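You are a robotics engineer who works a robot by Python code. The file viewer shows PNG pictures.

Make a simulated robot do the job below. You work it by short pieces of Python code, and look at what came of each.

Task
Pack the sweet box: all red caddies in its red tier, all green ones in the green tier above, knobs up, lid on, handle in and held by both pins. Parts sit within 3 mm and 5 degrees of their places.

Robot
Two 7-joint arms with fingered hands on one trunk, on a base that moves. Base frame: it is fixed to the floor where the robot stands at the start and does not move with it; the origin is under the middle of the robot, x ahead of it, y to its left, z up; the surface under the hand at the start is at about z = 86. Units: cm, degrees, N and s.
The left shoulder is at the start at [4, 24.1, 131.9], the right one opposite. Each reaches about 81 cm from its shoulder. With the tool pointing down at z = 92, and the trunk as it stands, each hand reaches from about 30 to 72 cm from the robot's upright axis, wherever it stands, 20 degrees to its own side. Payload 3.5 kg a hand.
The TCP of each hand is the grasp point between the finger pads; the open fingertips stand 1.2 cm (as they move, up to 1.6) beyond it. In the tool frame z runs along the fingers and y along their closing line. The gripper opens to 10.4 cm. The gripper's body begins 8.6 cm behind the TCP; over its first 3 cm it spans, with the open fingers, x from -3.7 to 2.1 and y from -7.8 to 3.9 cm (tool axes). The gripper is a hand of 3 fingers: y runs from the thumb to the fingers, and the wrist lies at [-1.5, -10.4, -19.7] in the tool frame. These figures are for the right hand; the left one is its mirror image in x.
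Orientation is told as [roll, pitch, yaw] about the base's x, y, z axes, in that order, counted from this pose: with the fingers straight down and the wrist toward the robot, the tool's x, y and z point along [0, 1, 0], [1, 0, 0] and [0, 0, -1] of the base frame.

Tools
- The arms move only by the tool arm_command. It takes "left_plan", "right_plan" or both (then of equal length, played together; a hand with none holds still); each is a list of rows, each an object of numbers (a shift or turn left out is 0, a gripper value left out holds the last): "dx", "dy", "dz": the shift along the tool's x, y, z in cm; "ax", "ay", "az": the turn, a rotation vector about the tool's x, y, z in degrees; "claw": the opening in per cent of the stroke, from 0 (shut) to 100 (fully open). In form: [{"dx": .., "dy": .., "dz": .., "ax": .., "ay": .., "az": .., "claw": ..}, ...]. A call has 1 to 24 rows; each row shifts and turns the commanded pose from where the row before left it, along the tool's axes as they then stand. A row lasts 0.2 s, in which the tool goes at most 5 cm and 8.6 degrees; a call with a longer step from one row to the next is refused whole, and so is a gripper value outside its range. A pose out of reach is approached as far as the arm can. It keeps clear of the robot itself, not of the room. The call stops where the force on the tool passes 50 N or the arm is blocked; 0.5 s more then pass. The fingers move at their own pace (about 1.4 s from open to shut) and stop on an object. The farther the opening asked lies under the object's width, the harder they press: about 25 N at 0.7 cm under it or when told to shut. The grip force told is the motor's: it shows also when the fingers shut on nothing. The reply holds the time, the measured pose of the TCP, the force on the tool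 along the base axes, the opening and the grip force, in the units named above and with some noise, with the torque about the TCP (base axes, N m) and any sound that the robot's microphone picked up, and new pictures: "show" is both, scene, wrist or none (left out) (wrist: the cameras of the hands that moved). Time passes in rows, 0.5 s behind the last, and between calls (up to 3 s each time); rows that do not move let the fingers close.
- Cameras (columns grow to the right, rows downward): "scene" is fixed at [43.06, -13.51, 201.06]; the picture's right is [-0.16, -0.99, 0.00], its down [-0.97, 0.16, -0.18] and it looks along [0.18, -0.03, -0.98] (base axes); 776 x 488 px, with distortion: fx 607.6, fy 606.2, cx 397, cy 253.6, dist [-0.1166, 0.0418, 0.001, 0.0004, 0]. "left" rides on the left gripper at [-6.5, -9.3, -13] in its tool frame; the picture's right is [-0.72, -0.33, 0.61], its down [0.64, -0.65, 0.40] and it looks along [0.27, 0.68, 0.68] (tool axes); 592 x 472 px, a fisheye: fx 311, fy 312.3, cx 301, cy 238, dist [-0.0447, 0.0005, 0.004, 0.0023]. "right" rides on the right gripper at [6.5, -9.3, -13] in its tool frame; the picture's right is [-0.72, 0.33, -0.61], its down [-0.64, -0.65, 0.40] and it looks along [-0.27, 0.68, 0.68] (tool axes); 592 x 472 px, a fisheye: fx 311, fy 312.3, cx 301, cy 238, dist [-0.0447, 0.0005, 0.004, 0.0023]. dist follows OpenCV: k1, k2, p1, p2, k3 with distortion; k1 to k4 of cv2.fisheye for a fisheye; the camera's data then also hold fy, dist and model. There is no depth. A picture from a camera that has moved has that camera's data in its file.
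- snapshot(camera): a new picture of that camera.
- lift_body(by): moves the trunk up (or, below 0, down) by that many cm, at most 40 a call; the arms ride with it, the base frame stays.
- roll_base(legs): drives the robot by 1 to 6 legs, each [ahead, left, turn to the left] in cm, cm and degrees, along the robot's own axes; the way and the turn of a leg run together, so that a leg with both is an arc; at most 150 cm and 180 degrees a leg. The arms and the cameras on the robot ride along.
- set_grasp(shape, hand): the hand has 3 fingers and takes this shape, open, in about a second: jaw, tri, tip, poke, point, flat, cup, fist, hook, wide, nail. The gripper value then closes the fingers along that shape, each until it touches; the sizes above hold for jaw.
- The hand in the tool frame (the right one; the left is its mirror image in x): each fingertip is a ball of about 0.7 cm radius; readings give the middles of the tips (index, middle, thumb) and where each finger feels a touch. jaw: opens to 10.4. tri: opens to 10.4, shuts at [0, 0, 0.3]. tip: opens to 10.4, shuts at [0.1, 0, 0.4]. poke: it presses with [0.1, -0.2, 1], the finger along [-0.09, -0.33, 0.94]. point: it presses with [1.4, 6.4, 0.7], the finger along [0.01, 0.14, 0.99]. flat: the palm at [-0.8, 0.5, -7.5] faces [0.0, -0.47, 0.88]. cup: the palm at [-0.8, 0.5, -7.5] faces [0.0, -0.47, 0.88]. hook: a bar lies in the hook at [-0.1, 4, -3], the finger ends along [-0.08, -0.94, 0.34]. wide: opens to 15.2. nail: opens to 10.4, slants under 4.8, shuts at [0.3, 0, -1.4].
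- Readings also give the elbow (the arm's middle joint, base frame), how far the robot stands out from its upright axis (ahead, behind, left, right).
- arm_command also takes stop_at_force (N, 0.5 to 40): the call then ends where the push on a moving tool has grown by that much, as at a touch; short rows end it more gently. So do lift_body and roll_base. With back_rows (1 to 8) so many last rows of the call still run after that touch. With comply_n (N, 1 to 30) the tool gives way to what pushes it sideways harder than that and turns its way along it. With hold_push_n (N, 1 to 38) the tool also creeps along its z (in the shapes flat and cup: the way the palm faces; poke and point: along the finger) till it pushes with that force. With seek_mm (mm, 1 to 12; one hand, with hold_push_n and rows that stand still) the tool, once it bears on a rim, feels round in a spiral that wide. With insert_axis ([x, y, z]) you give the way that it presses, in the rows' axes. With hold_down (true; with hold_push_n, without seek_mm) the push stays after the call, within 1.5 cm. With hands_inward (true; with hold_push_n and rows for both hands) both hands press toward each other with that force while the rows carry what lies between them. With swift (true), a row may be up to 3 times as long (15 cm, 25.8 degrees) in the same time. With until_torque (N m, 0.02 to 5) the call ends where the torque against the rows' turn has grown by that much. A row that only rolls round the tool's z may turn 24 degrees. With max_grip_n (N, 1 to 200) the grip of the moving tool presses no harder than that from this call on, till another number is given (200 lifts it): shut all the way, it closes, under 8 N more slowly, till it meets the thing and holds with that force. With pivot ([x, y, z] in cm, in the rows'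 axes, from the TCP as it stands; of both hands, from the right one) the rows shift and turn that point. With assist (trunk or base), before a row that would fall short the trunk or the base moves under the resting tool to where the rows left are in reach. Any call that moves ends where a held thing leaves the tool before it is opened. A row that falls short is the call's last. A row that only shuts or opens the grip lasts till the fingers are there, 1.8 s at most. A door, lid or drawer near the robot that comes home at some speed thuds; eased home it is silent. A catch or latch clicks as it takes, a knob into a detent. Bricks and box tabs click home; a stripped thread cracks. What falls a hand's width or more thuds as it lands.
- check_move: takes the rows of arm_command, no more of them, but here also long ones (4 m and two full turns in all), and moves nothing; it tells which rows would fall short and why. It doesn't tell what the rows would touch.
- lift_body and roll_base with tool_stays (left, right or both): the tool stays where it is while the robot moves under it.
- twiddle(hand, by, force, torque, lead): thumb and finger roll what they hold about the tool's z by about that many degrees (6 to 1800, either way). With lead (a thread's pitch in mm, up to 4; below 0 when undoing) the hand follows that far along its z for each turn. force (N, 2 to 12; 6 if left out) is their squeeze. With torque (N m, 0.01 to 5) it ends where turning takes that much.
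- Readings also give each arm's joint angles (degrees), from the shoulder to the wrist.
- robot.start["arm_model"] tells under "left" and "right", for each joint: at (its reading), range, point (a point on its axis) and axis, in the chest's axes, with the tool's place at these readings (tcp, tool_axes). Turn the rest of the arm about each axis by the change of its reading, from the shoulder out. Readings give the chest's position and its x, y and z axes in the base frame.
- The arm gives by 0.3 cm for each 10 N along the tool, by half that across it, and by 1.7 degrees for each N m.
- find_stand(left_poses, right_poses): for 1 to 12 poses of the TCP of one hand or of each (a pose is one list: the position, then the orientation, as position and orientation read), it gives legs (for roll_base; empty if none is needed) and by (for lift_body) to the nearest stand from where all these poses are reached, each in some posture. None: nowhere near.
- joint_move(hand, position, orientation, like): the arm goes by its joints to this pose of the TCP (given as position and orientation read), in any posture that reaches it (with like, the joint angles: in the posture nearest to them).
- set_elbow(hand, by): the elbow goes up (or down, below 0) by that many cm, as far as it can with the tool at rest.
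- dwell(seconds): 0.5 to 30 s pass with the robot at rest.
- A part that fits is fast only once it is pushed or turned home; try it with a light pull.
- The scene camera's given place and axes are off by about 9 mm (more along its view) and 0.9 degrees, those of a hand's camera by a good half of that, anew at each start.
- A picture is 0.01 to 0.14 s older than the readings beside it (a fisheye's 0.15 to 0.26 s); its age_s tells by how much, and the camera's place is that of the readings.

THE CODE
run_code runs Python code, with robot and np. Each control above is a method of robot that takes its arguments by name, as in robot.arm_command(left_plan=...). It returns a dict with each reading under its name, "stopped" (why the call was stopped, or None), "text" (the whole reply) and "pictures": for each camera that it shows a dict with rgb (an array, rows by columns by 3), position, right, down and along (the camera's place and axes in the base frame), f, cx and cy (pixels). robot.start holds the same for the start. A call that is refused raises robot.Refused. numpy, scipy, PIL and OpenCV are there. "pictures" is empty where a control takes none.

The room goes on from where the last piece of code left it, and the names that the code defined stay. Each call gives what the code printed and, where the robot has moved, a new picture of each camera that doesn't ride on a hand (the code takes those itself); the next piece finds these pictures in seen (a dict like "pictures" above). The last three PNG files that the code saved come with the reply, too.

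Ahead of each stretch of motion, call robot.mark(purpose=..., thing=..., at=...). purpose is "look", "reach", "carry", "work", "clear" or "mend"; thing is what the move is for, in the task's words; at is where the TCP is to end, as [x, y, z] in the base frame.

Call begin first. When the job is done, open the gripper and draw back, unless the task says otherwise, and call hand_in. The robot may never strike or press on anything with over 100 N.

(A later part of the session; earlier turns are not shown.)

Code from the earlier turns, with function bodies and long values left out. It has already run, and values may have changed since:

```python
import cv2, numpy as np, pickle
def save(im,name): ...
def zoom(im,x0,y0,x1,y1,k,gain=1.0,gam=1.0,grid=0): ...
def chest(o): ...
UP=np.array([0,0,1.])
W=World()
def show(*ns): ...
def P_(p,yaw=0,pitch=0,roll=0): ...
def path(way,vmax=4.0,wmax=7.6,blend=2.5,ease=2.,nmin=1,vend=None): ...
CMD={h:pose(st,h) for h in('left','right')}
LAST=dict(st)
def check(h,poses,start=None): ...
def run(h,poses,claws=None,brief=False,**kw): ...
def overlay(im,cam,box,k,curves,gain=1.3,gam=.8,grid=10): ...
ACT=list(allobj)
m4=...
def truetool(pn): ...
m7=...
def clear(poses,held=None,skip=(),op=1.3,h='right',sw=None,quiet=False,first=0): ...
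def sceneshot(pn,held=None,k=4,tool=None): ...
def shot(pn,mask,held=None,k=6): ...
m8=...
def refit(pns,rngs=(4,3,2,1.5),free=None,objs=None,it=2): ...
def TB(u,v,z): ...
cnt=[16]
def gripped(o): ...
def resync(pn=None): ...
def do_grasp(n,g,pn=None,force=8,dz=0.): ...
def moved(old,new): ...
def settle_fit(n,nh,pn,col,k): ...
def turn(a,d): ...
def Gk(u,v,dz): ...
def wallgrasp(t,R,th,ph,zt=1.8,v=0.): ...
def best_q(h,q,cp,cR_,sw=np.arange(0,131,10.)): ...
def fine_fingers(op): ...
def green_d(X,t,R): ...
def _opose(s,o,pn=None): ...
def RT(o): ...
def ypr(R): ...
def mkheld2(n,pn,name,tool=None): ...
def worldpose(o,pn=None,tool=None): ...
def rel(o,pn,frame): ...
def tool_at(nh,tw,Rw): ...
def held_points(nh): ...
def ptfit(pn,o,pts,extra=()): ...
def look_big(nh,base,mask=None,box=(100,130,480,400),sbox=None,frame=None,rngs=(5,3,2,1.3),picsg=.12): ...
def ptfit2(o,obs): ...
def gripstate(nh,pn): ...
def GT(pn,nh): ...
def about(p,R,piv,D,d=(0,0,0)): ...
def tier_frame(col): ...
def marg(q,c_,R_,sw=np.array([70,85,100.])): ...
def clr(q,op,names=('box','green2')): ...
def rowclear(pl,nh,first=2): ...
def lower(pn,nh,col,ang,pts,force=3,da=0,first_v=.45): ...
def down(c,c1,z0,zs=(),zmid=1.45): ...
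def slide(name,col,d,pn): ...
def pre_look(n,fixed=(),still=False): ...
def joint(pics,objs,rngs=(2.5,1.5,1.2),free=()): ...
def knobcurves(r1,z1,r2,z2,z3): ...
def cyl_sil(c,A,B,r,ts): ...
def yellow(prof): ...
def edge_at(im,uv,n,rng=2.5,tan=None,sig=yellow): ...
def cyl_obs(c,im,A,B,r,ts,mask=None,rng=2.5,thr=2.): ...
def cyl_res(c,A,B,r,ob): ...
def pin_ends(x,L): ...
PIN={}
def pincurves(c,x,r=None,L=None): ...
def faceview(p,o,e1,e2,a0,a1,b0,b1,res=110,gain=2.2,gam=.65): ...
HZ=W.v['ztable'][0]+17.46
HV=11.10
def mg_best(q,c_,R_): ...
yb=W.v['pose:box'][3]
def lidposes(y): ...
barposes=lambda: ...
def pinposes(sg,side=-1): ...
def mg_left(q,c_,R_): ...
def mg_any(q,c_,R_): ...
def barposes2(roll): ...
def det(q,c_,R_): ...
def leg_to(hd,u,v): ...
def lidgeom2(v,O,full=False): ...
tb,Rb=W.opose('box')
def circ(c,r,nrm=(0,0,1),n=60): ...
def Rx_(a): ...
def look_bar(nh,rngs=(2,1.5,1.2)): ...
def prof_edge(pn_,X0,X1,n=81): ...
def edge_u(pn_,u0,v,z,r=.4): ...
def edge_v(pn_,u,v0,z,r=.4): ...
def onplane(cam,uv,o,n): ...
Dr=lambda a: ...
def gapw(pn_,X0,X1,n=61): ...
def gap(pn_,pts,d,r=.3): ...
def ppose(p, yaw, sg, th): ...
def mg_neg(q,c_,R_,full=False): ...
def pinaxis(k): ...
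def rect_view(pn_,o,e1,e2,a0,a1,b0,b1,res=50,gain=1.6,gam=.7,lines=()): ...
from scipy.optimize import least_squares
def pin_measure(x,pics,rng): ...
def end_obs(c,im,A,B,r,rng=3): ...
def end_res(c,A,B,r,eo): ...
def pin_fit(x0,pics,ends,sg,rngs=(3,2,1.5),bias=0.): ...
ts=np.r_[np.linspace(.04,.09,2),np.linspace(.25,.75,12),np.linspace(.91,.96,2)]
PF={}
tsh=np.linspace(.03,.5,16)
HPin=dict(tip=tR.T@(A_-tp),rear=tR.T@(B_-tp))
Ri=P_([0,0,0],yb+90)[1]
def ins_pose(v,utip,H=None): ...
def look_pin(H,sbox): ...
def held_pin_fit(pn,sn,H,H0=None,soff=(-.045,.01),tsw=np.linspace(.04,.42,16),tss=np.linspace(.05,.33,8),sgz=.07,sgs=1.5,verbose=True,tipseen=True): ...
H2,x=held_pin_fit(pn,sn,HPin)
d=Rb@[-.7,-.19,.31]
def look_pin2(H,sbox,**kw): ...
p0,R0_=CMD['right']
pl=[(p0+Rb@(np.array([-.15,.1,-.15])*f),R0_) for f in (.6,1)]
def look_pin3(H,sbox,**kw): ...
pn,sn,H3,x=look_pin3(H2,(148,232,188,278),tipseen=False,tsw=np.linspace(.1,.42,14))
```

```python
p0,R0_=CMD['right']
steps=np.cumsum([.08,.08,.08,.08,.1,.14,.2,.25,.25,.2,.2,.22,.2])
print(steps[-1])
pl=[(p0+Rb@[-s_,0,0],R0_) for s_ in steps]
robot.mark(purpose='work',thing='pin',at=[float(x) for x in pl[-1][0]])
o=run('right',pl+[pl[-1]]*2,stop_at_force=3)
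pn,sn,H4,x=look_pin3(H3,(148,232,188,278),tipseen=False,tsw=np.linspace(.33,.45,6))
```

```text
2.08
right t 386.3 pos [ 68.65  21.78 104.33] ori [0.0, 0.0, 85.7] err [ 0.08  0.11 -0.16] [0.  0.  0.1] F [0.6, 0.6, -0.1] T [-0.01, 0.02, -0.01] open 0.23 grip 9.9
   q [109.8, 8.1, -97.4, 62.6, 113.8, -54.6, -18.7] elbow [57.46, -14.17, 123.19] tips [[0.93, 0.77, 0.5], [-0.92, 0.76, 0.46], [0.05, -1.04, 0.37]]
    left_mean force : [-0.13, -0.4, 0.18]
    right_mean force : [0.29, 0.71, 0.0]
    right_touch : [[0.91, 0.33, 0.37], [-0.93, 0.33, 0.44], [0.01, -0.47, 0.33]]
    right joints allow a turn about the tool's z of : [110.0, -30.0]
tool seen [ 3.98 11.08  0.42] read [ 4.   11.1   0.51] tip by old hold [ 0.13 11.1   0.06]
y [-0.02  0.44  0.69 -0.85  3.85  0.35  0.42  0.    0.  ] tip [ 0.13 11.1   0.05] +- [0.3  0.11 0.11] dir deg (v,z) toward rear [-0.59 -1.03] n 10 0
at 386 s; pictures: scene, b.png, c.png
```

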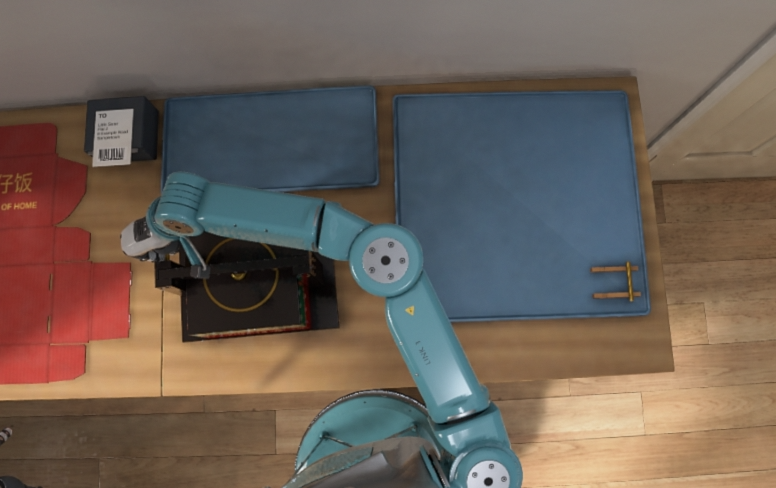

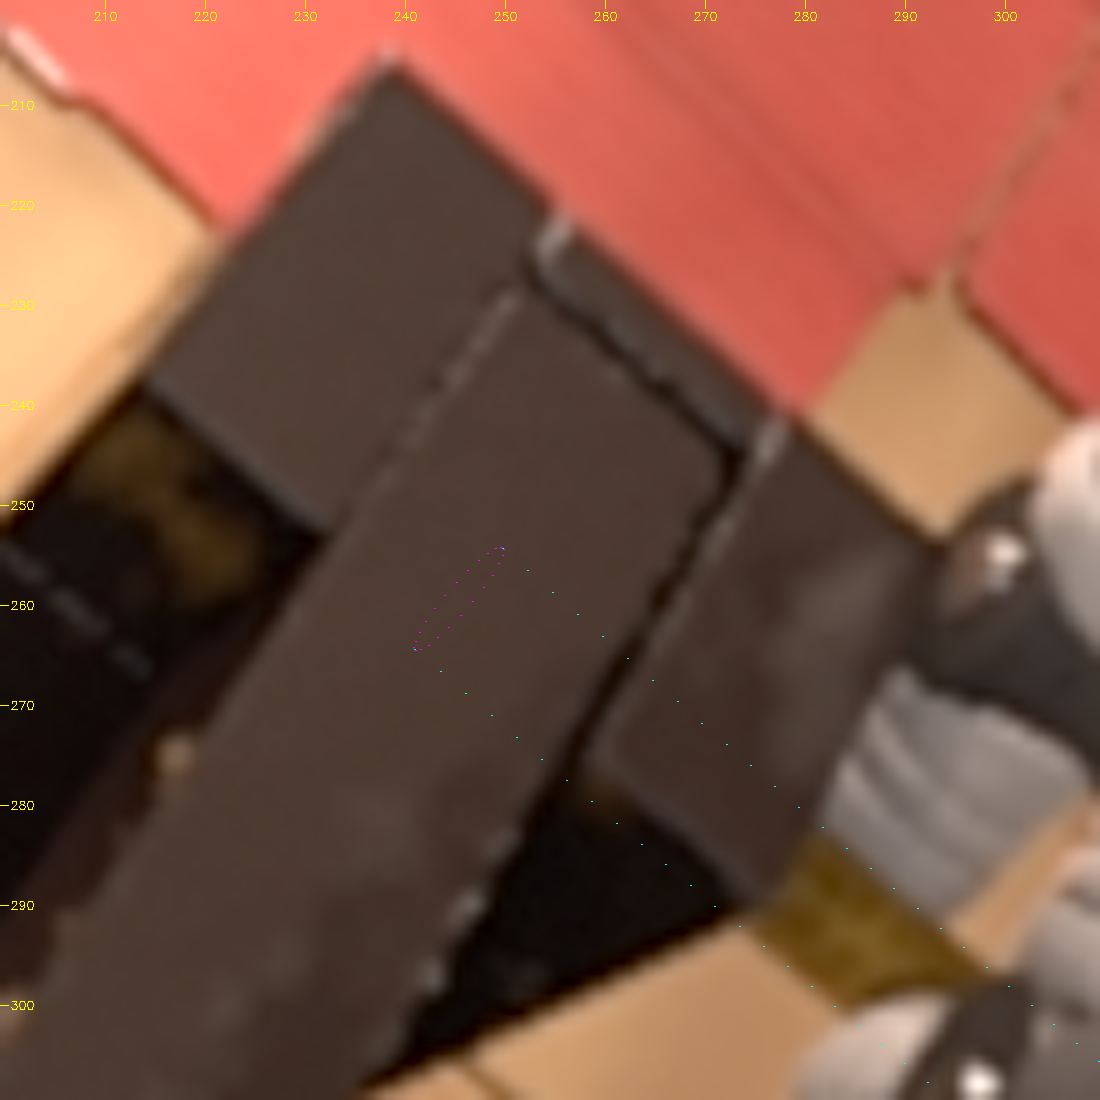

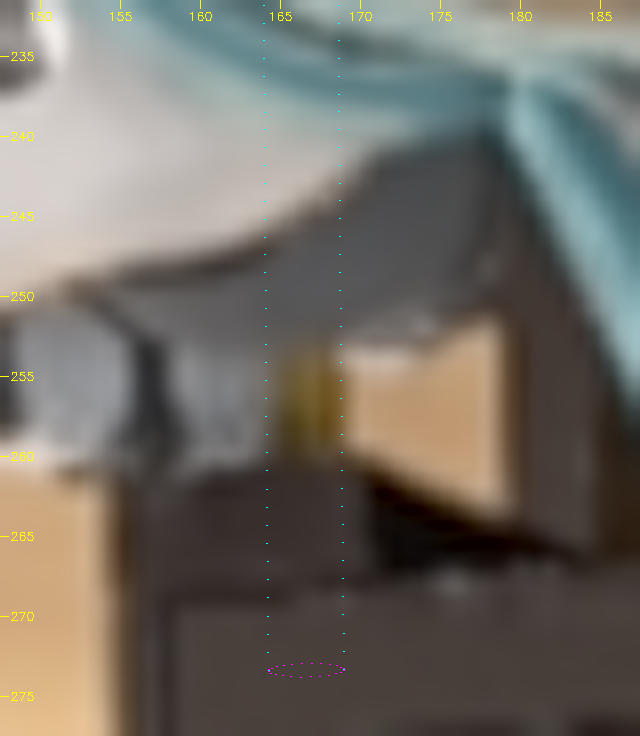

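```python
resync(); p0,R0_=CMD['right']
robot.mark(purpose='reach',thing='pin',at=[float(x) for x in p0+Rb@[5.9,-.45,-.55]])
o=run('right',[(p0,R0_)]*2,[16,16])
if o['right_opening']>1.3:
    pl=[(p0+Rb@np.array(d),R0_) for d in ([.7,0,0],[2.2,0,-.1],[3.9,0,-.3],[5.3,0,-.45],[5.9,-.15,-.55],[5.95,-.45,-.55],[5.95,-.45,-.55],[5.95,-.45,-.55])]
    o=run('right',pl,[16,16,16,16,16,0,0,0])
    cnt[0]+=1; pn='R%d'%cnt[0]; sn='S%d'%cnt[0]; shot(pn,m7|m8,k=10); W.sg['pic:'+pn][:]=.15
    refit([pn],(4,3,2,1.3),free=['pic:'+pn],objs=ACT); sceneshot(sn,k=8); W.pic[sn]['mask']=None; tp,tR=truetool(pn)
    print('tool seen',(Rb.T@(tp-TB(0,0,HZ))).round(2),'read',(Rb.T@(W.pic[pn]['tool'][0]-TB(0,0,HZ))).round(2))
    save(zoom(W.pic[pn]['p']['rgb'],130,140,340,340,5,1.3,.7,10),'b.png'); save(zoom(W.pic[sn]['p']['rgb'],140,205,200,295,12,1.3,.7,5),'c.png')
```

```text
resync [ 0.05  0.11 -0.12]
right t 387.7 pos [ 68.65  21.73 104.31] ori [0.0, 0.0, 85.7] err [ 0.02 -0.05 -0.06] [-0.02 -0.09 -0.06] F [0.2, 1.2, -0.6] T [0.03, 0.02, 0.0] open 1.72 grip 0.0
   q [109.8, 8.2, -97.4, 62.6, 113.8, -54.6, -18.8] elbow [57.46, -14.17, 123.19] tips [[0.9, 1.65, 0.39], [-0.89, 1.54, 0.4], [0.02, -1.57, 0.28]]
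    left_mean force : [-0.11, -0.08, 0.07]
    right_mean force : [0.32, 0.42, 0.1]
    right joints allow a turn about the tool's z of : [110.0, -30.0]
right t 389.8 pos [ 74.53  20.67 103.77] ori [0.0, 0.1, 85.7] err [ 0.   -0.21 -0.05] [-0.12 -0.09 -0.06] F [-0.8, -0.4, -0.6] T [0.04, 0.04, -0.02] open 0.0 grip 7.2
   q [104.8, 0.9, -93.0, 37.4, 117.7, -62.6, -37.0] elbow [56.48, -10.26, 121.53] tips [[0.83, 0.32, 0.49], [-0.9, 0.51, 0.4], [-0.01, -0.56, 0.35]]
    left_mean force : [0.08, 0.41, 0.32]
    right_mean force : [-0.09, 0.17, -0.14]
    right joints allow a turn about the tool's z of : [110.0, 0.0]
tool seen [ 9.94 10.61 -0.27] read [ 9.93 10.47 -0.02]
at 390 s; pictures: scene, b.png, c.png
```

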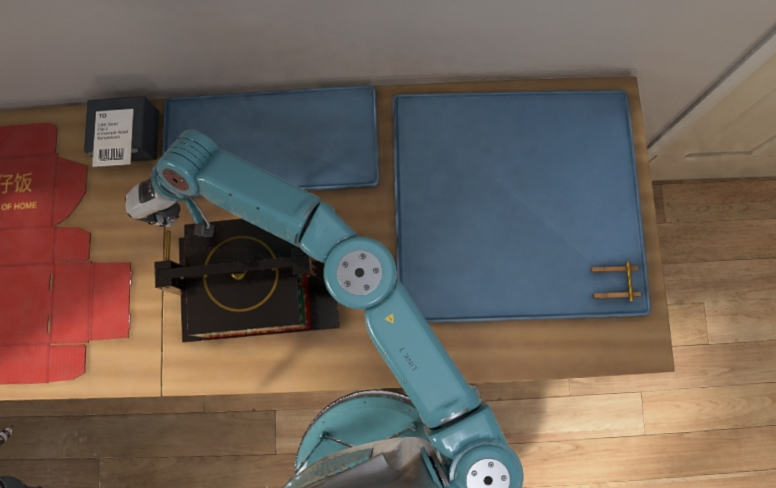

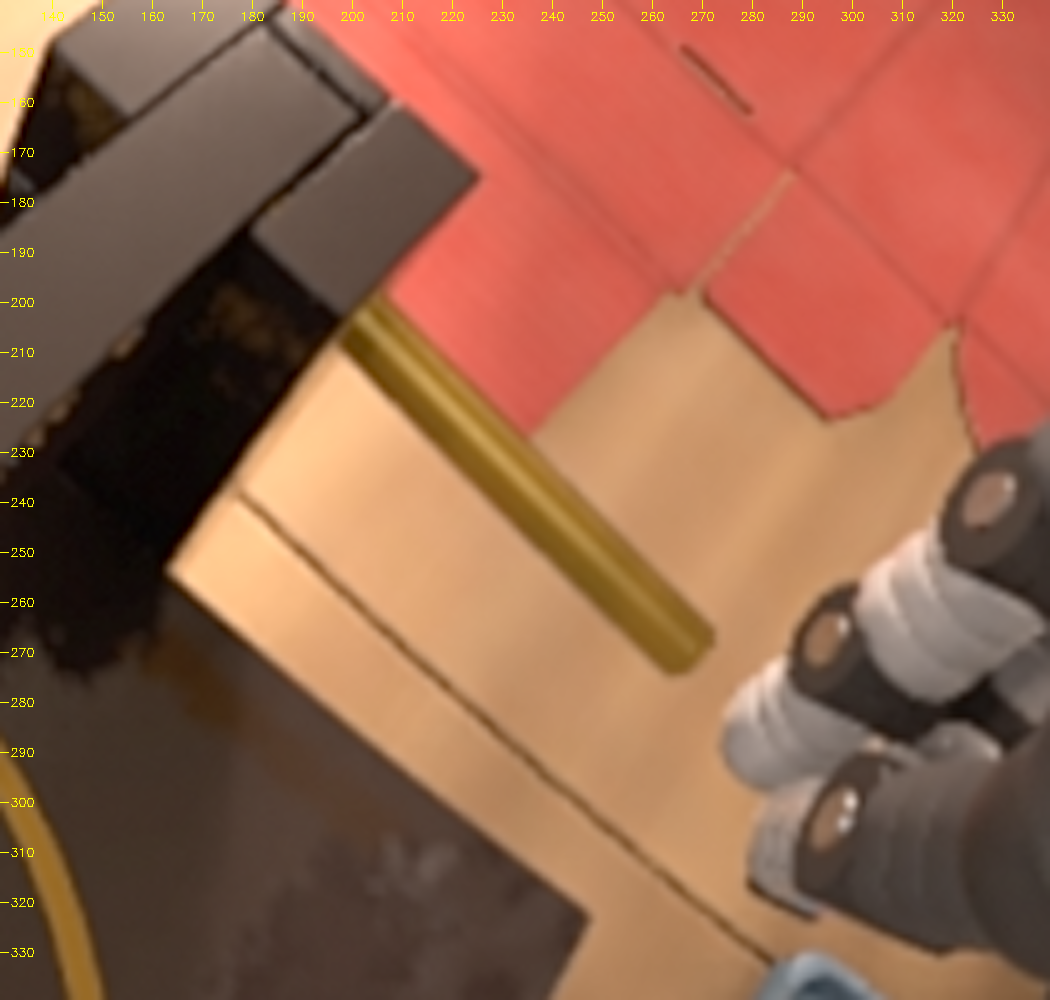

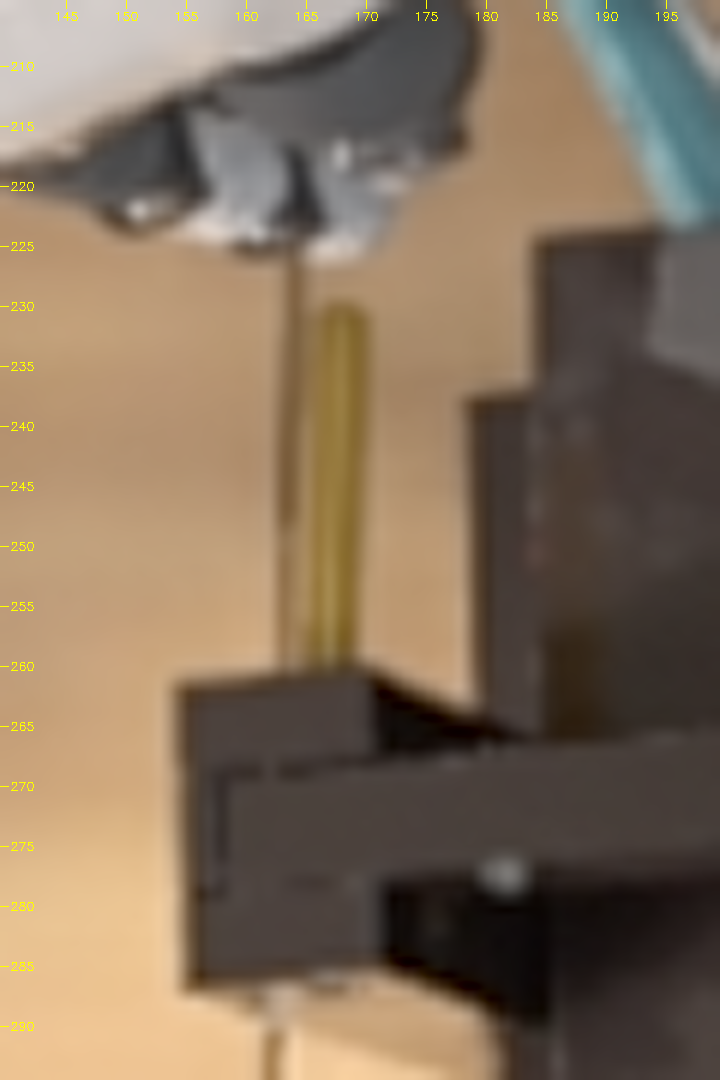

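```python
def hole_pin_fit(pn,sn,v,urear,ts_,droop=4.,useend=True,sgv=1.2,scene_ts=None):
    cw=W.cam(pn); iw=W.pic[pn]['p']['rgb'].astype(float)
    def world(y):
        d=np.r_[1,np.radians(y[2]),-np.radians(y[3])]; P0=np.r_[2.14,v+y[0],y[1]]; B=P0+d*(y[4]-2.14); A=B-d/np.linalg.norm(d)*7.47
        return TB(0,0,HZ)+Rb@A,TB(0,0,HZ)+Rb@B
    y0=np.r_[0,-.1,0,droop,urear,.36]; y=y0.copy(); sg=np.array([.04,.04,sgv,4,.6,.03])
    for rng in (4,2.5,1.5):
        A,B=world(y); ow=cyl_obs(cw,iw,A,B,y[5],ts_,None,rng); ew=end_obs(cw,iw,B,A,y[5],rng+2) if useend else None
        def f(y):
            A,B=world(y); r=[cyl_res(cw,A,B,y[5],ow)/.5,(y-y0)/sg]
            if ew is not None: r.append([end_res(cw,B,A,y[5],ew)/.4])
            return np.concatenate(r)
        y=least_squares(f,y,loss='soft_l1').x
    A,B=world(y); print('y',y.round(2),'rear end',(Rb.T@(B-TB(0,0,HZ))).round(2),'tip',(Rb.T@(A-TB(0,0,HZ))).round(2))
    return np.r_[(A+B)/2,np.degrees(np.arctan2((B-A)[1],(B-A)[0])),-np.degrees(np.arcsin((B-A)[2]/7.47)),.375,7.47]
x=hole_pin_fit(pn,sn,HV,7.55,np.linspace(.36,.96,20))
ball=tp+tR@np.array([.86,.35,.47]); print('index ball',(Rb.T@(ball-TB(0,0,HZ))).round(2))
cw=W.cam(pn); cs=W.cam(sn)
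save(overlay(W.pic[pn]['p']['rgb'],cw,(180,180,320,320),8,pincurves(cw,x)+[(circ(ball,.7,ball-cw.t,60),(255,0,0))],1.3,.7,10),'b.png')
save(overlay(W.pic[sn]['p']['rgb'],cs,(150,212,190,268),16,pincurves(cs,x)+[(circ(ball,.7,ball-cs.t,40),(255,0,0))],1.3,.7,5),'c.png')
```

```text
y [ 0.06 -0.07 -0.08  7.31  7.6   0.37] rear end [ 7.6  11.15 -0.76] tip [ 0.19 11.16  0.18]
index ball [ 9.07 10.95 -0.74]
at 390 s; pictures: b.png, c.png
```

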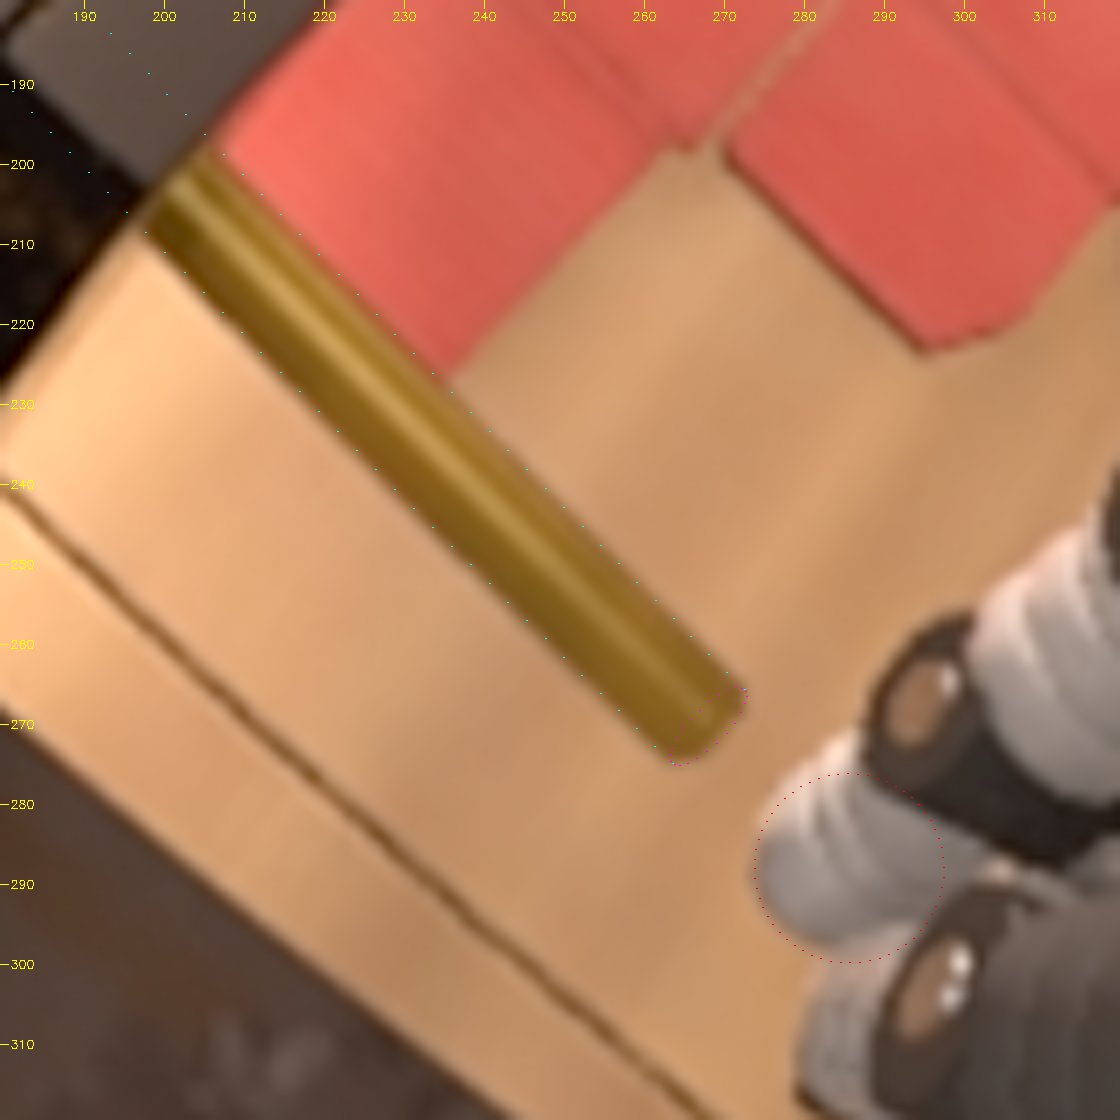

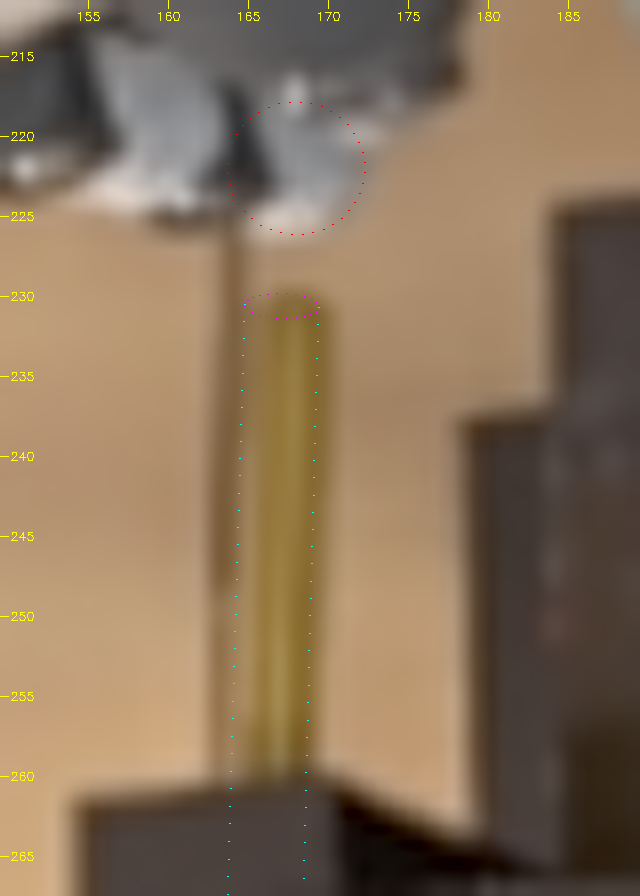

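```python
p0,R0_=CMD['right']
steps=np.cumsum([.35,.3,.2,.25,.25,.2,.15,.15,.2,.3,.4,.45,.45,.4,.3,.2]); print(steps[-1])
rise=lambda s:.45*np.clip((s-.7)/1.7,0,1)
pl=[(p0+Rb@[-s_,.05*min(1,s_/2),rise(s_)],R0_) for s_ in steps]
robot.mark(purpose='work',thing='pin',at=[float(x) for x in pl[-1][0]])
o=run('right',pl+[pl[-1]]*2,stop_at_force=3.5)
def look_push(sbox):
    cnt[0]+=1; pn='R%d'%cnt[0]; sn='S%d'%cnt[0]; shot(pn,m7|m8,k=10); W.sg['pic:'+pn][:]=.15
    refit([pn],(4,3,2,1.3),free=['pic:'+pn],objs=ACT); sceneshot(sn,k=8); W.pic[sn]['mask']=None; tp,tR=truetool(pn)
    print('tool seen',(Rb.T@(tp-TB(0,0,HZ))).round(2),'read',(Rb.T@(W.pic[pn]['tool'][0]-TB(0,0,HZ))).round(2))
    return pn,sn
pn,sn=look_push(None)
xc=lambda v:np.r_[TB(0,v,HZ-.1),yb,0,.375,7.47]
cw=W.cam(pn); cs=W.cam(sn)
save(overlay(W.pic[pn]['p']['rgb'],cw,(160,160,320,320),7,pincurves(cw,xc(HV)),1.3,.7,10),'b.png')
save(overlay(W.pic[sn]['p']['rgb'],cs,(145,235,190,305),14,pincurves(cs,xc(HV)),1.3,.7,5),'c.png')
```

```text
4.55
right t 393.9 pos [ 70.01  21.22 104.22] ori [0.0, 0.0, 85.7] err [ 0.02 -0.06 -0.05] [-0.02 -0.09 -0.06] F [0.0, -0.9, -0.2] T [0.01, 0.0, 0.02] open 0.0 grip 10.0
   q [108.6, 7.7, -97.5, 58.5, 115.6, -55.4, -23.0] elbow [57.32, -13.68, 123.35] tips [[0.9, 0.32, 0.35], [-0.89, 0.53, 0.29], [-0.08, -0.32, 0.23]]
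    left_mean force : [-0.08, 0.52, 0.5]
    right_mean force : [-0.24, -0.08, 0.12]
    right joints allow a turn about the tool's z of : [110.0, -20.0]
tool seen [ 5.44 10.61  0.3 ] read [ 5.36 10.56  0.29]
at 394 s; pictures: scene, b.png, c.png
```

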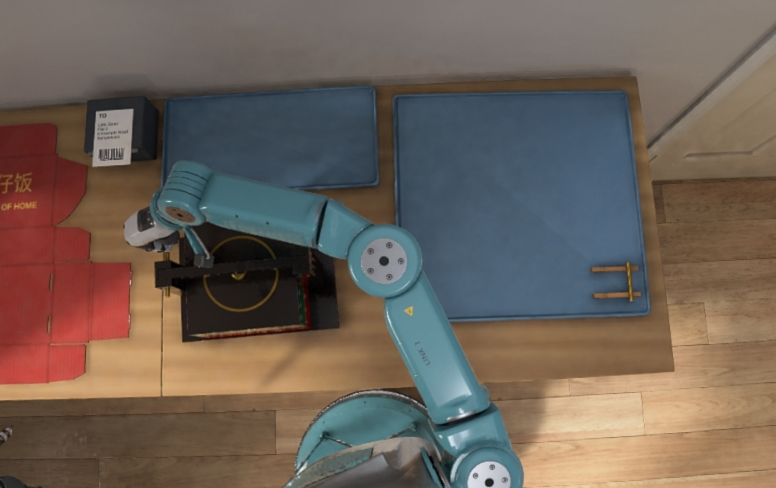

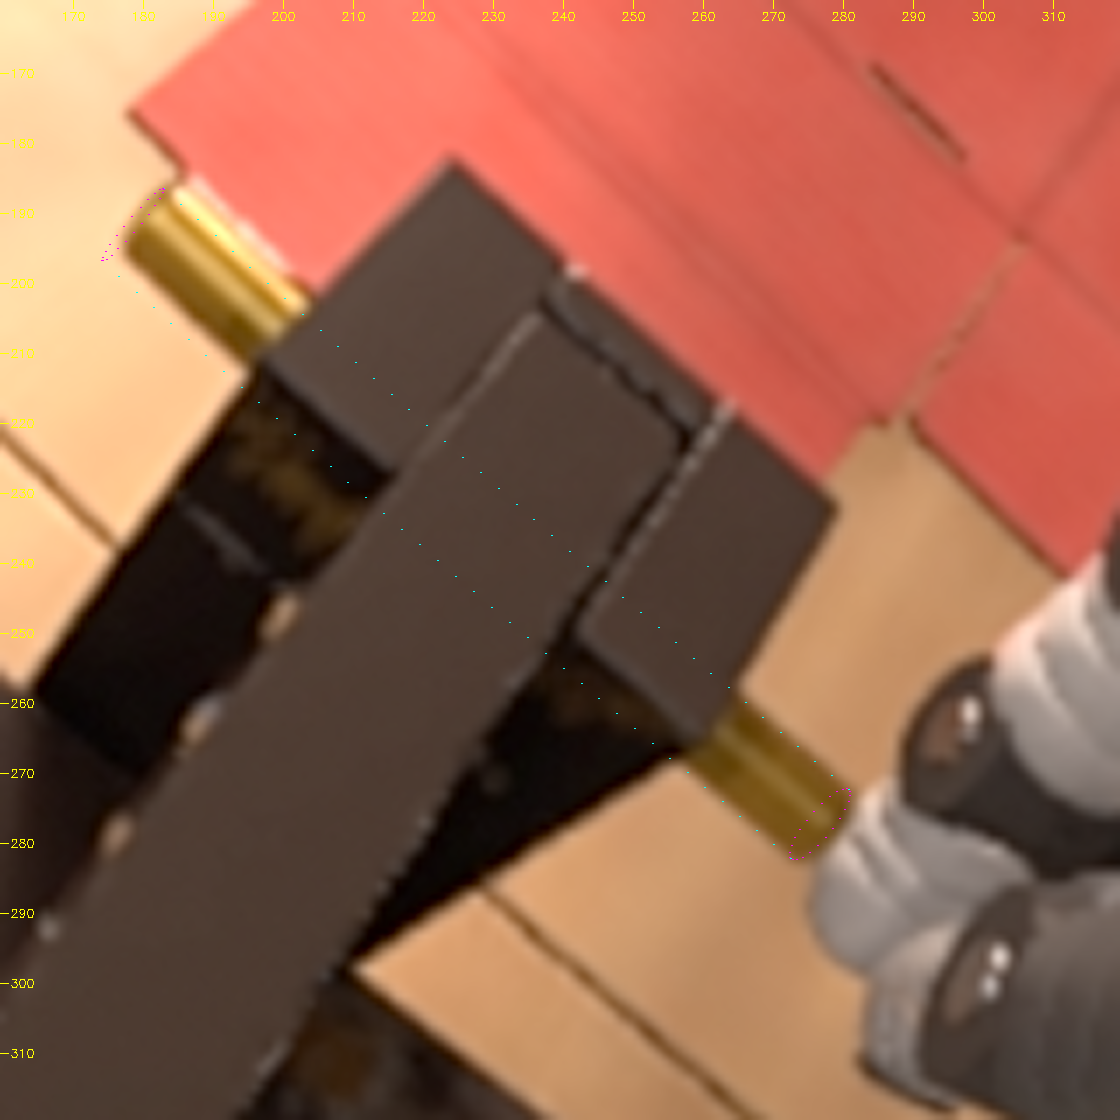

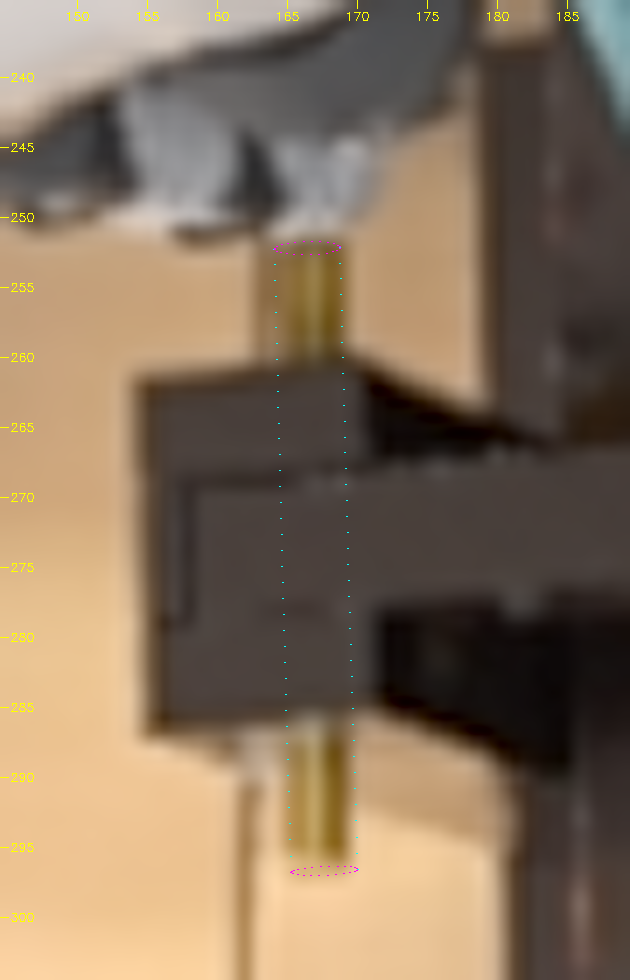

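```python
def centred(pn,sn,v,rear=True):
    x0=xc(v); t_=np.r_[np.linspace(.03,.17,6),np.linspace(.83,.96,6)]
    x,sd,st_=pin_fit(x0,{pn:t_},[(pn,0)]+([(pn,1)] if rear else []),[.5,.08,.04,1.5,1,.02,.05],(3,2,1.5)); print('wrist',(Rb.T@(x[:3]-TB(0,v,HZ))).round(2),round(x[3]-yb,1),round(x[4],1),round(x[6],2))
    c=W.cam(sn); a_=edge_u(sn,-3.7,v,HZ); b_=edge_u(sn,3.75,v,HZ); print('scene ends',round(a_,2),round(b_,2),'mid',round((a_+b_)/2+.045,2))
    return x
x=centred(pn,sn,HV,False); x=centred(pn,sn,HV,True)
```

```text
wrist [ 0.06  0.01 -0.1 ] 0.3 -0.1 7.47
scene ends -3.77 3.85 mid 0.09
wrist [ 0.07  0.01 -0.1 ] 0.3 -0.1 7.48
scene ends -3.77 3.85 mid 0.09
at 394 s; pictures: none, as the robot has not moved
```

```python
resync(pn); p0,R0_=CMD['right']; c_,R_=chest(LAST)
ax=pinaxis('B'); gB=P_(PIN['B'][:3]+ax*.3+[0,0,.34],PIN['B'][3]+90); hv=(gB[0]+[0,0,4.2],gB[1])
way=[(p0,R0_),(p0+Rb@[2.5,-1,.6],R0_),(TB(8.5,-12,106.5),Ri),P_([62,-36,103],83),(hv[0]+[1.5,4,3],hv[1]),hv]
pl=[(p0+Rb@[.5,0,.05],R0_)]+path(way,vmax=4.8,blend=3,ease=1.5); print(len(pl))
print([tuple(q[0].round(1).tolist()) for q in pl]); print([int(mg_neg(q,c_,R_)) for q in pl])
ck=check('right',pl+[gB]); b_=clear(pl,op=2,first=1)
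if 'every row' in ck['text'] and len(pl)<=22:
    robot.mark(purpose='reach',thing='pin',at=[float(x) for x in gB[0]])
    o=run('right',pl+[pl[-1]]*2,[None,None]+[20]*(len(pl)))
    cnt[0]+=1; pn='R%d'%cnt[0]; shot(pn,m4,k=10); W.sg['pic:'+pn][:]=.12
    im=W.pic[pn]['p']['rgb']; cam=W.cam(pn); tp,tR=truetool(pn)
    x,sd,st_=pin_fit(PIN['B'],{pn:ts},[(pn,0)],[1,1,.001,3,.01,.01,.01],(4,3,2)); print(x.round(3),sd.round(2),st_,'in tool',(tR.T@(x[:3]-tp)).round(2)); PF['B']=x
    save(overlay(im,cam,(190,230,330,370),7,pincurves(cam,x),1.2,.8,10),'b.png')
```

```text
resync [-0.02 -0.09 -0.07]
21
[(70.5, 21.1, 104.3), (71.2, 20.4, 104.5), (72.2, 16.0, 105.1), (72.0, 11.4, 105.5), (71.7, 6.8, 105.8), (71.5, 2.1, 106.2), (71.0, -2.5, 106.4), (69.9, -7.0, 106.0), (68.6, -11.5, 105.5), (67.4, -15.9, 105.0), (66.2, -20.4, 104.6), (65.0, -24.9, 104.1), (63.8, -29.3, 103.7), (62.6, -33.8, 103.2), (61.0, -38.1, 102.2), (59.2, -42.1, 100.7), (57.3, -46.0, 99.1), (55.4, -50.0, 97.6), (53.6, -54.0, 96.0), (52.1, -57.7, 93.6), (51.7, -58.9, 92.7)]
[30, 31, 39, 48, 52, 51, 49, 47, 43, 40, 38, 38, 36, 35, 33, 30, 29, 28, 24, 23, 22]
check: every row is in reach
clear {'tips': (2.83, 'box8', 1), 'hand': (3.62, 'box8', 1), 'arm': (14.03, 'box13', 1)} swivel 100.0 min joint margin 19
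right t 398.8 pos [ 51.38 -58.82  93.01] ori [0.2, -0.2, 81.3] err [-0.3   0.06  0.28] [ 0.23  0.17 -0.05] F [0.7, -0.1, 0.0] T [0.01, 0.0, -0.01] open 1.96 grip 0.0
   q [112.6, 110.1, -105.7, 58.3, 121.0, -101.3, -113.4] elbow [30.0, -51.57, 114.74] tips [[0.82, 1.8, 0.42], [-0.74, 1.77, 0.37], [0.03, -1.84, 0.24]]
    left_mean force : [-0.48, -0.03, 0.16]
    right_mean force : [0.44, 0.27, -0.39]
    right joints allow a turn about the tool's z of : [260.0, -70.0]
[ 51.53 -58.87  88.19  -8.98   0.     0.37   7.47] [0.02 0.01 0.   0.39 0.01 0.01 0.01] {'R106': (22, 0.26)} in tool [-0.04  0.1   4.87]
at 399 s; pictures: scene, b.png
```

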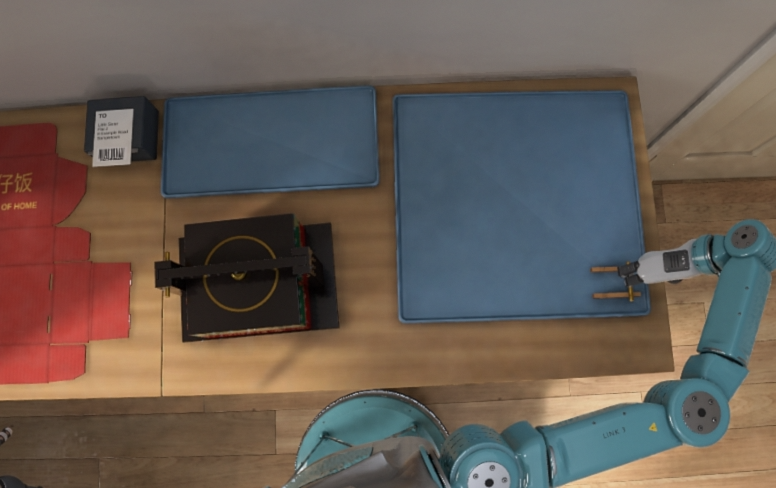

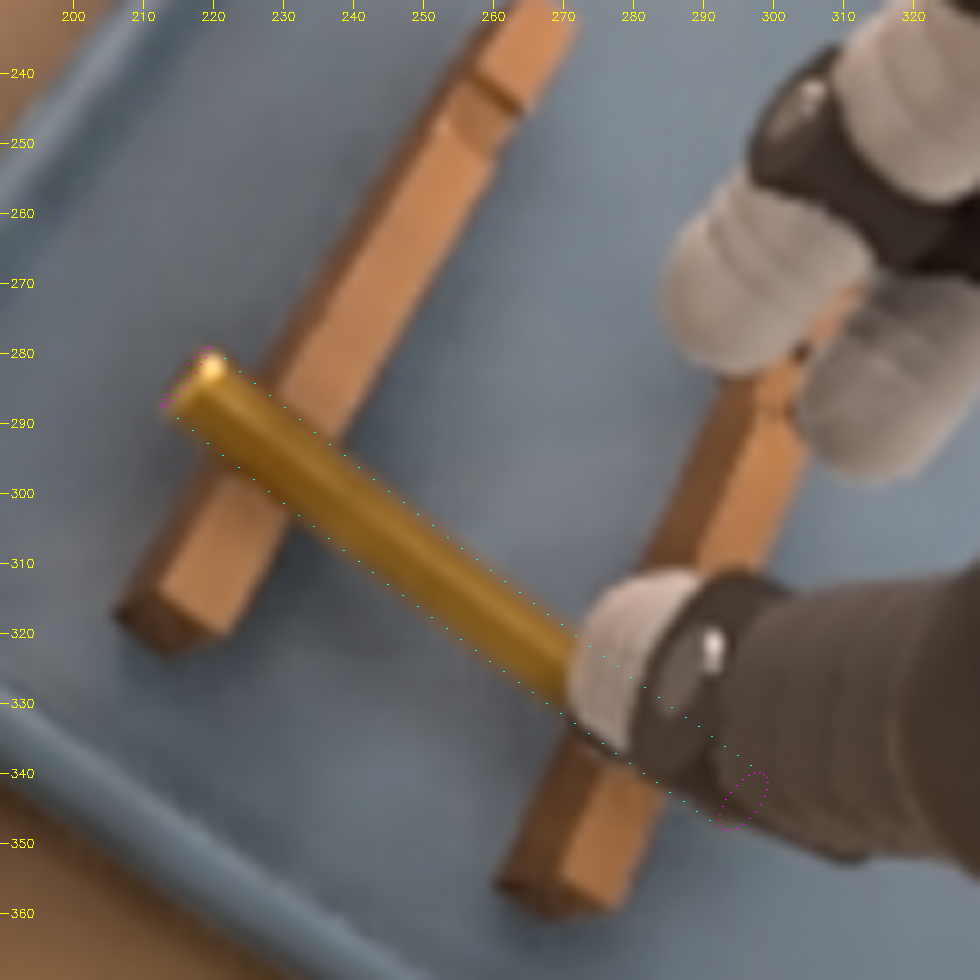

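```python
p0,R0_=CMD['right']
tgt=PF['B'][:3]+ax*.17+[0,0,.3]; Rg=gB[1]; d=p0[2]-tgt[2]
pl=[(tgt+[0,0,d*f],Rg) for f in(.65,.3,.08,0)]
ck=check('right',pl)
if 'every row' in ck['text']:
    o=run('right',pl+[pl[-1]]*2,[19,18,17,17,17,17])
    cnt[0]+=1; pn='R%d'%cnt[0]; shot(pn,m4,k=10); W.sg['pic:'+pn][:]=.12
    im=W.pic[pn]['p']['rgb']; cam=W.cam(pn); tp,tR=truetool(pn)
    x,sd,st_=pin_fit(PF['B'],{pn:ts},[(pn,0)],[1,1,.001,3,.01,.01,.01],(4,3,2)); print(x.round(3),sd.round(2),st_,'in tool',(tR.T@(x[:3]-tp)).round(2)); PF['B']=x
    save(overlay(im,cam,(210,220,350,360),7,pincurves(cam,x),1.2,.8,10),'b.png')
```

```text
check: every row is in reach
right t 400.0 pos [ 51.49 -58.96  88.59] ori [0.2, -0.1, 81.3] err [-0.21 -0.07  0.1 ] [ 0.13  0.18 -0.05] F [0.1, -0.1, -0.5] T [-0.02, 0.02, 0.01] open 1.76 grip 0.1
   q [115.2, 108.3, -118.1, 54.8, 125.5, -95.1, -119.2] elbow [31.19, -51.28, 114.42] tips [[0.86, 1.66, 0.4], [-0.86, 1.67, 0.41], [0.05, -1.69, 0.3]]
    left_mean force : [-0.13, 0.08, -0.43]
    right_mean force : [0.34, 0.19, -0.32]
    right joints allow a turn about the tool's z of : [90.0, -70.0]
[ 51.52 -58.88  88.19  -8.43   0.     0.36   7.47] [0.02 0.01 0.   0.34 0.01 0.01 0.01] {'R107': (23, 0.39)} in tool [0.05 0.1  0.45]
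at 400 s; pictures: scene, b.png
```

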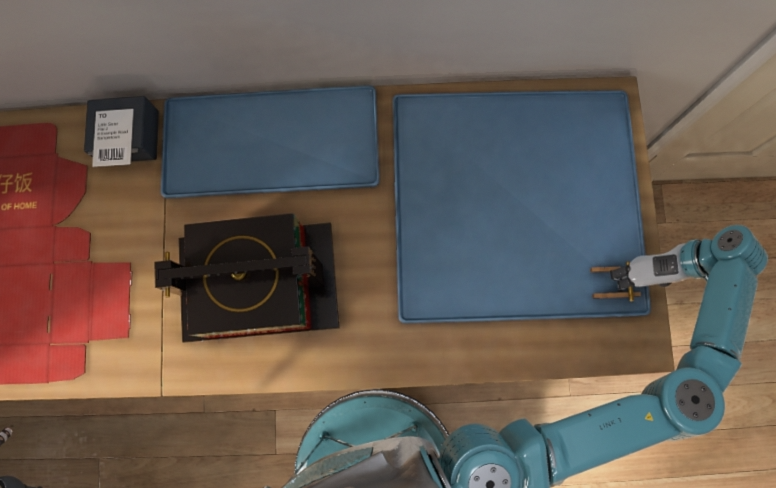

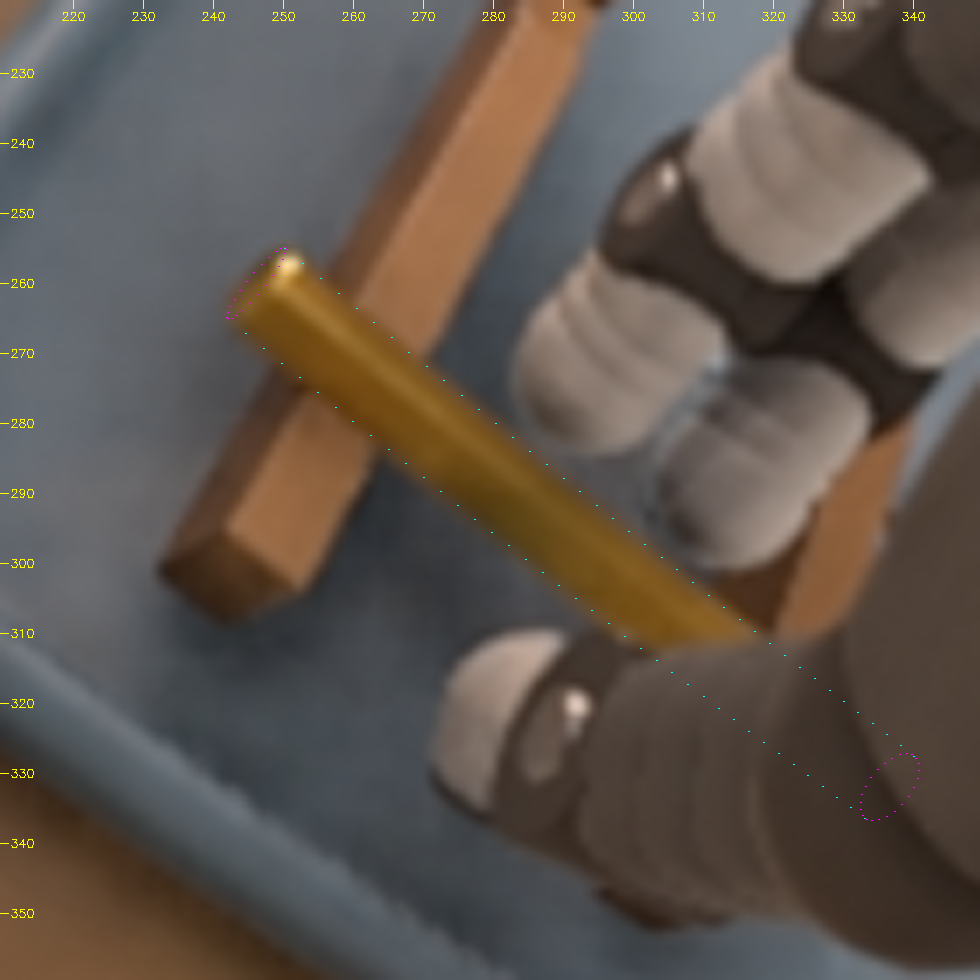

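```python
p0,R0_=CMD['right']; q=(p0+ax*.14+np.cross(UP,ax)*.06+[0,0,-.04],R0_)
o=run('right',[q,q,q],[0,0,0],max_grip_n=10); print(gripped(o))
cnt[0]+=1; pn='R%d'%cnt[0]; shot(pn,m7|m8,k=10); W.sg['pic:'+pn][:]=.12
im=W.pic[pn]['p']['rgb']; cam=W.cam(pn); tp,tR=truetool(pn)
x,sd,st_=pin_fit(PF['B'],{pn:tsh},[(pn,0)],[1,1,.001,3,.01,.01,.01],(4,3,2)); print(x.round(3),sd.round(2),st_,'in tool',(tR.T@(x[:3]-tp)).round(2)); PF['B']=x
save(overlay(im,cam,(210,220,350,360),7,pincurves(cam,x),1.2,.8,10),'b.png')
A_,B_=pin_ends(x,7.47); HPinB=dict(tip=tR.T@(A_-tp),rear=tR.T@(B_-tp)); print(HPinB)
resync(pn); p0,R0_=CMD['right']; c_,R_=chest(LAST)
pre=ins_pose(-HV,2.14+.8,HPinB); print(pre[0])
way=[(p0,R0_),(p0+[.2,.3,4],R0_),P_([63,-34,102.5],83),(TB(9.0,-17,105),Ri),pre]
pl=[(p0+[0,0,.6],R0_)]+path(way,vmax=4.5,blend=4,ease=1.5); print(len(pl))
print([tuple(q[0].round(1).tolist()) for q in pl]); print([int(mg_neg(q,c_,R_)) for q in pl])
ck=check('right',pl); clear(pl,op=.5,first=3); print([(Rb.T@(q[0]+q[1]@HPinB['tip']-TB(0,0,HZ))).round(1) for q in pl[-5:]])
```

```text
right t 401.1 pos [ 51.66 -58.85  88.69] ori [0.2, -0.2, 81.3] err [-0.19  0.01  0.24] [ 0.23  0.17 -0.05] F [0.5, 2.9, 0.8] T [0.04, -0.02, 0.0] open 0.42 grip 9.0
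   q [115.2, 108.2, -118.1, 55.0, 125.6, -95.0, -119.0] elbow [31.25, -51.37, 114.35] tips [[0.88, 1.01, 0.4], [-0.91, 0.95, 0.34], [-0.03, -0.92, 0.28]]
    left_mean force : [-0.12, -0.19, -0.27]
    right_mean force : [0.39, 1.47, 0.32]
    right_touch : [[0.84, 0.44, 0.56], [-0.87, 0.59, 0.6], [0.01, -0.32, 0.56]]
    right joints allow a turn about the tool's z of : [90.0, -70.0]
True
[ 51.37 -58.86  88.19  -8.7    0.     0.37   7.47] [0.02 0.03 0.   0.68 0.01 0.01 0.01] {'R108': (18, 0.48)} in tool [ 0.18 -0.03  0.5 ]
{'tip': array([ 3.91, -0.03,  0.5 ]), 'rear': array([-3.56, -0.02,  0.49])}
resync [-0.26 -0.    0.24]
[ 69.75  -0.53 104.4 ]
18
[(51.6, -58.9, 89.3), (51.7, -58.7, 90.1), (52.7, -56.5, 93.4), (54.4, -52.9, 95.0), (56.0, -49.2, 96.4), (57.7, -45.6, 97.9), (59.4, -41.9, 99.3), (61.0, -38.3, 100.8), (62.7, -34.6, 102.1), (64.0, -30.6, 102.8), (65.3, -26.5, 103.2), (66.6, -22.5, 103.6), (67.8, -18.4, 103.9), (69.1, -14.3, 104.3), (70.3, -10.2, 104.7), (71.0, -6.1, 104.8), (70.1, -1.9, 104.5), (69.7, -0.5, 104.4)]
[23, 23, 25, 25, 29, 29, 31, 33, 35, 36, 38, 38, 41, 43, 45, 47, 49, 49]
check: every row is in reach
clear {'tips': (3.04, 'box12', 17), 'hand': (3.95, 'box12', 17), 'arm': (17.7, 'box12', 17)} swivel 98.0 min joint margin 25
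[array([  3.3, -24.9,  -0.1]), array([  4.2, -20.7,   0.3]), array([  4.6, -16.5,   0.4]), array([  3.4, -12.4,   0.1]), array([  2.9, -11.1,   0. ])]
at 401 s; pictures: scene, b.png
```

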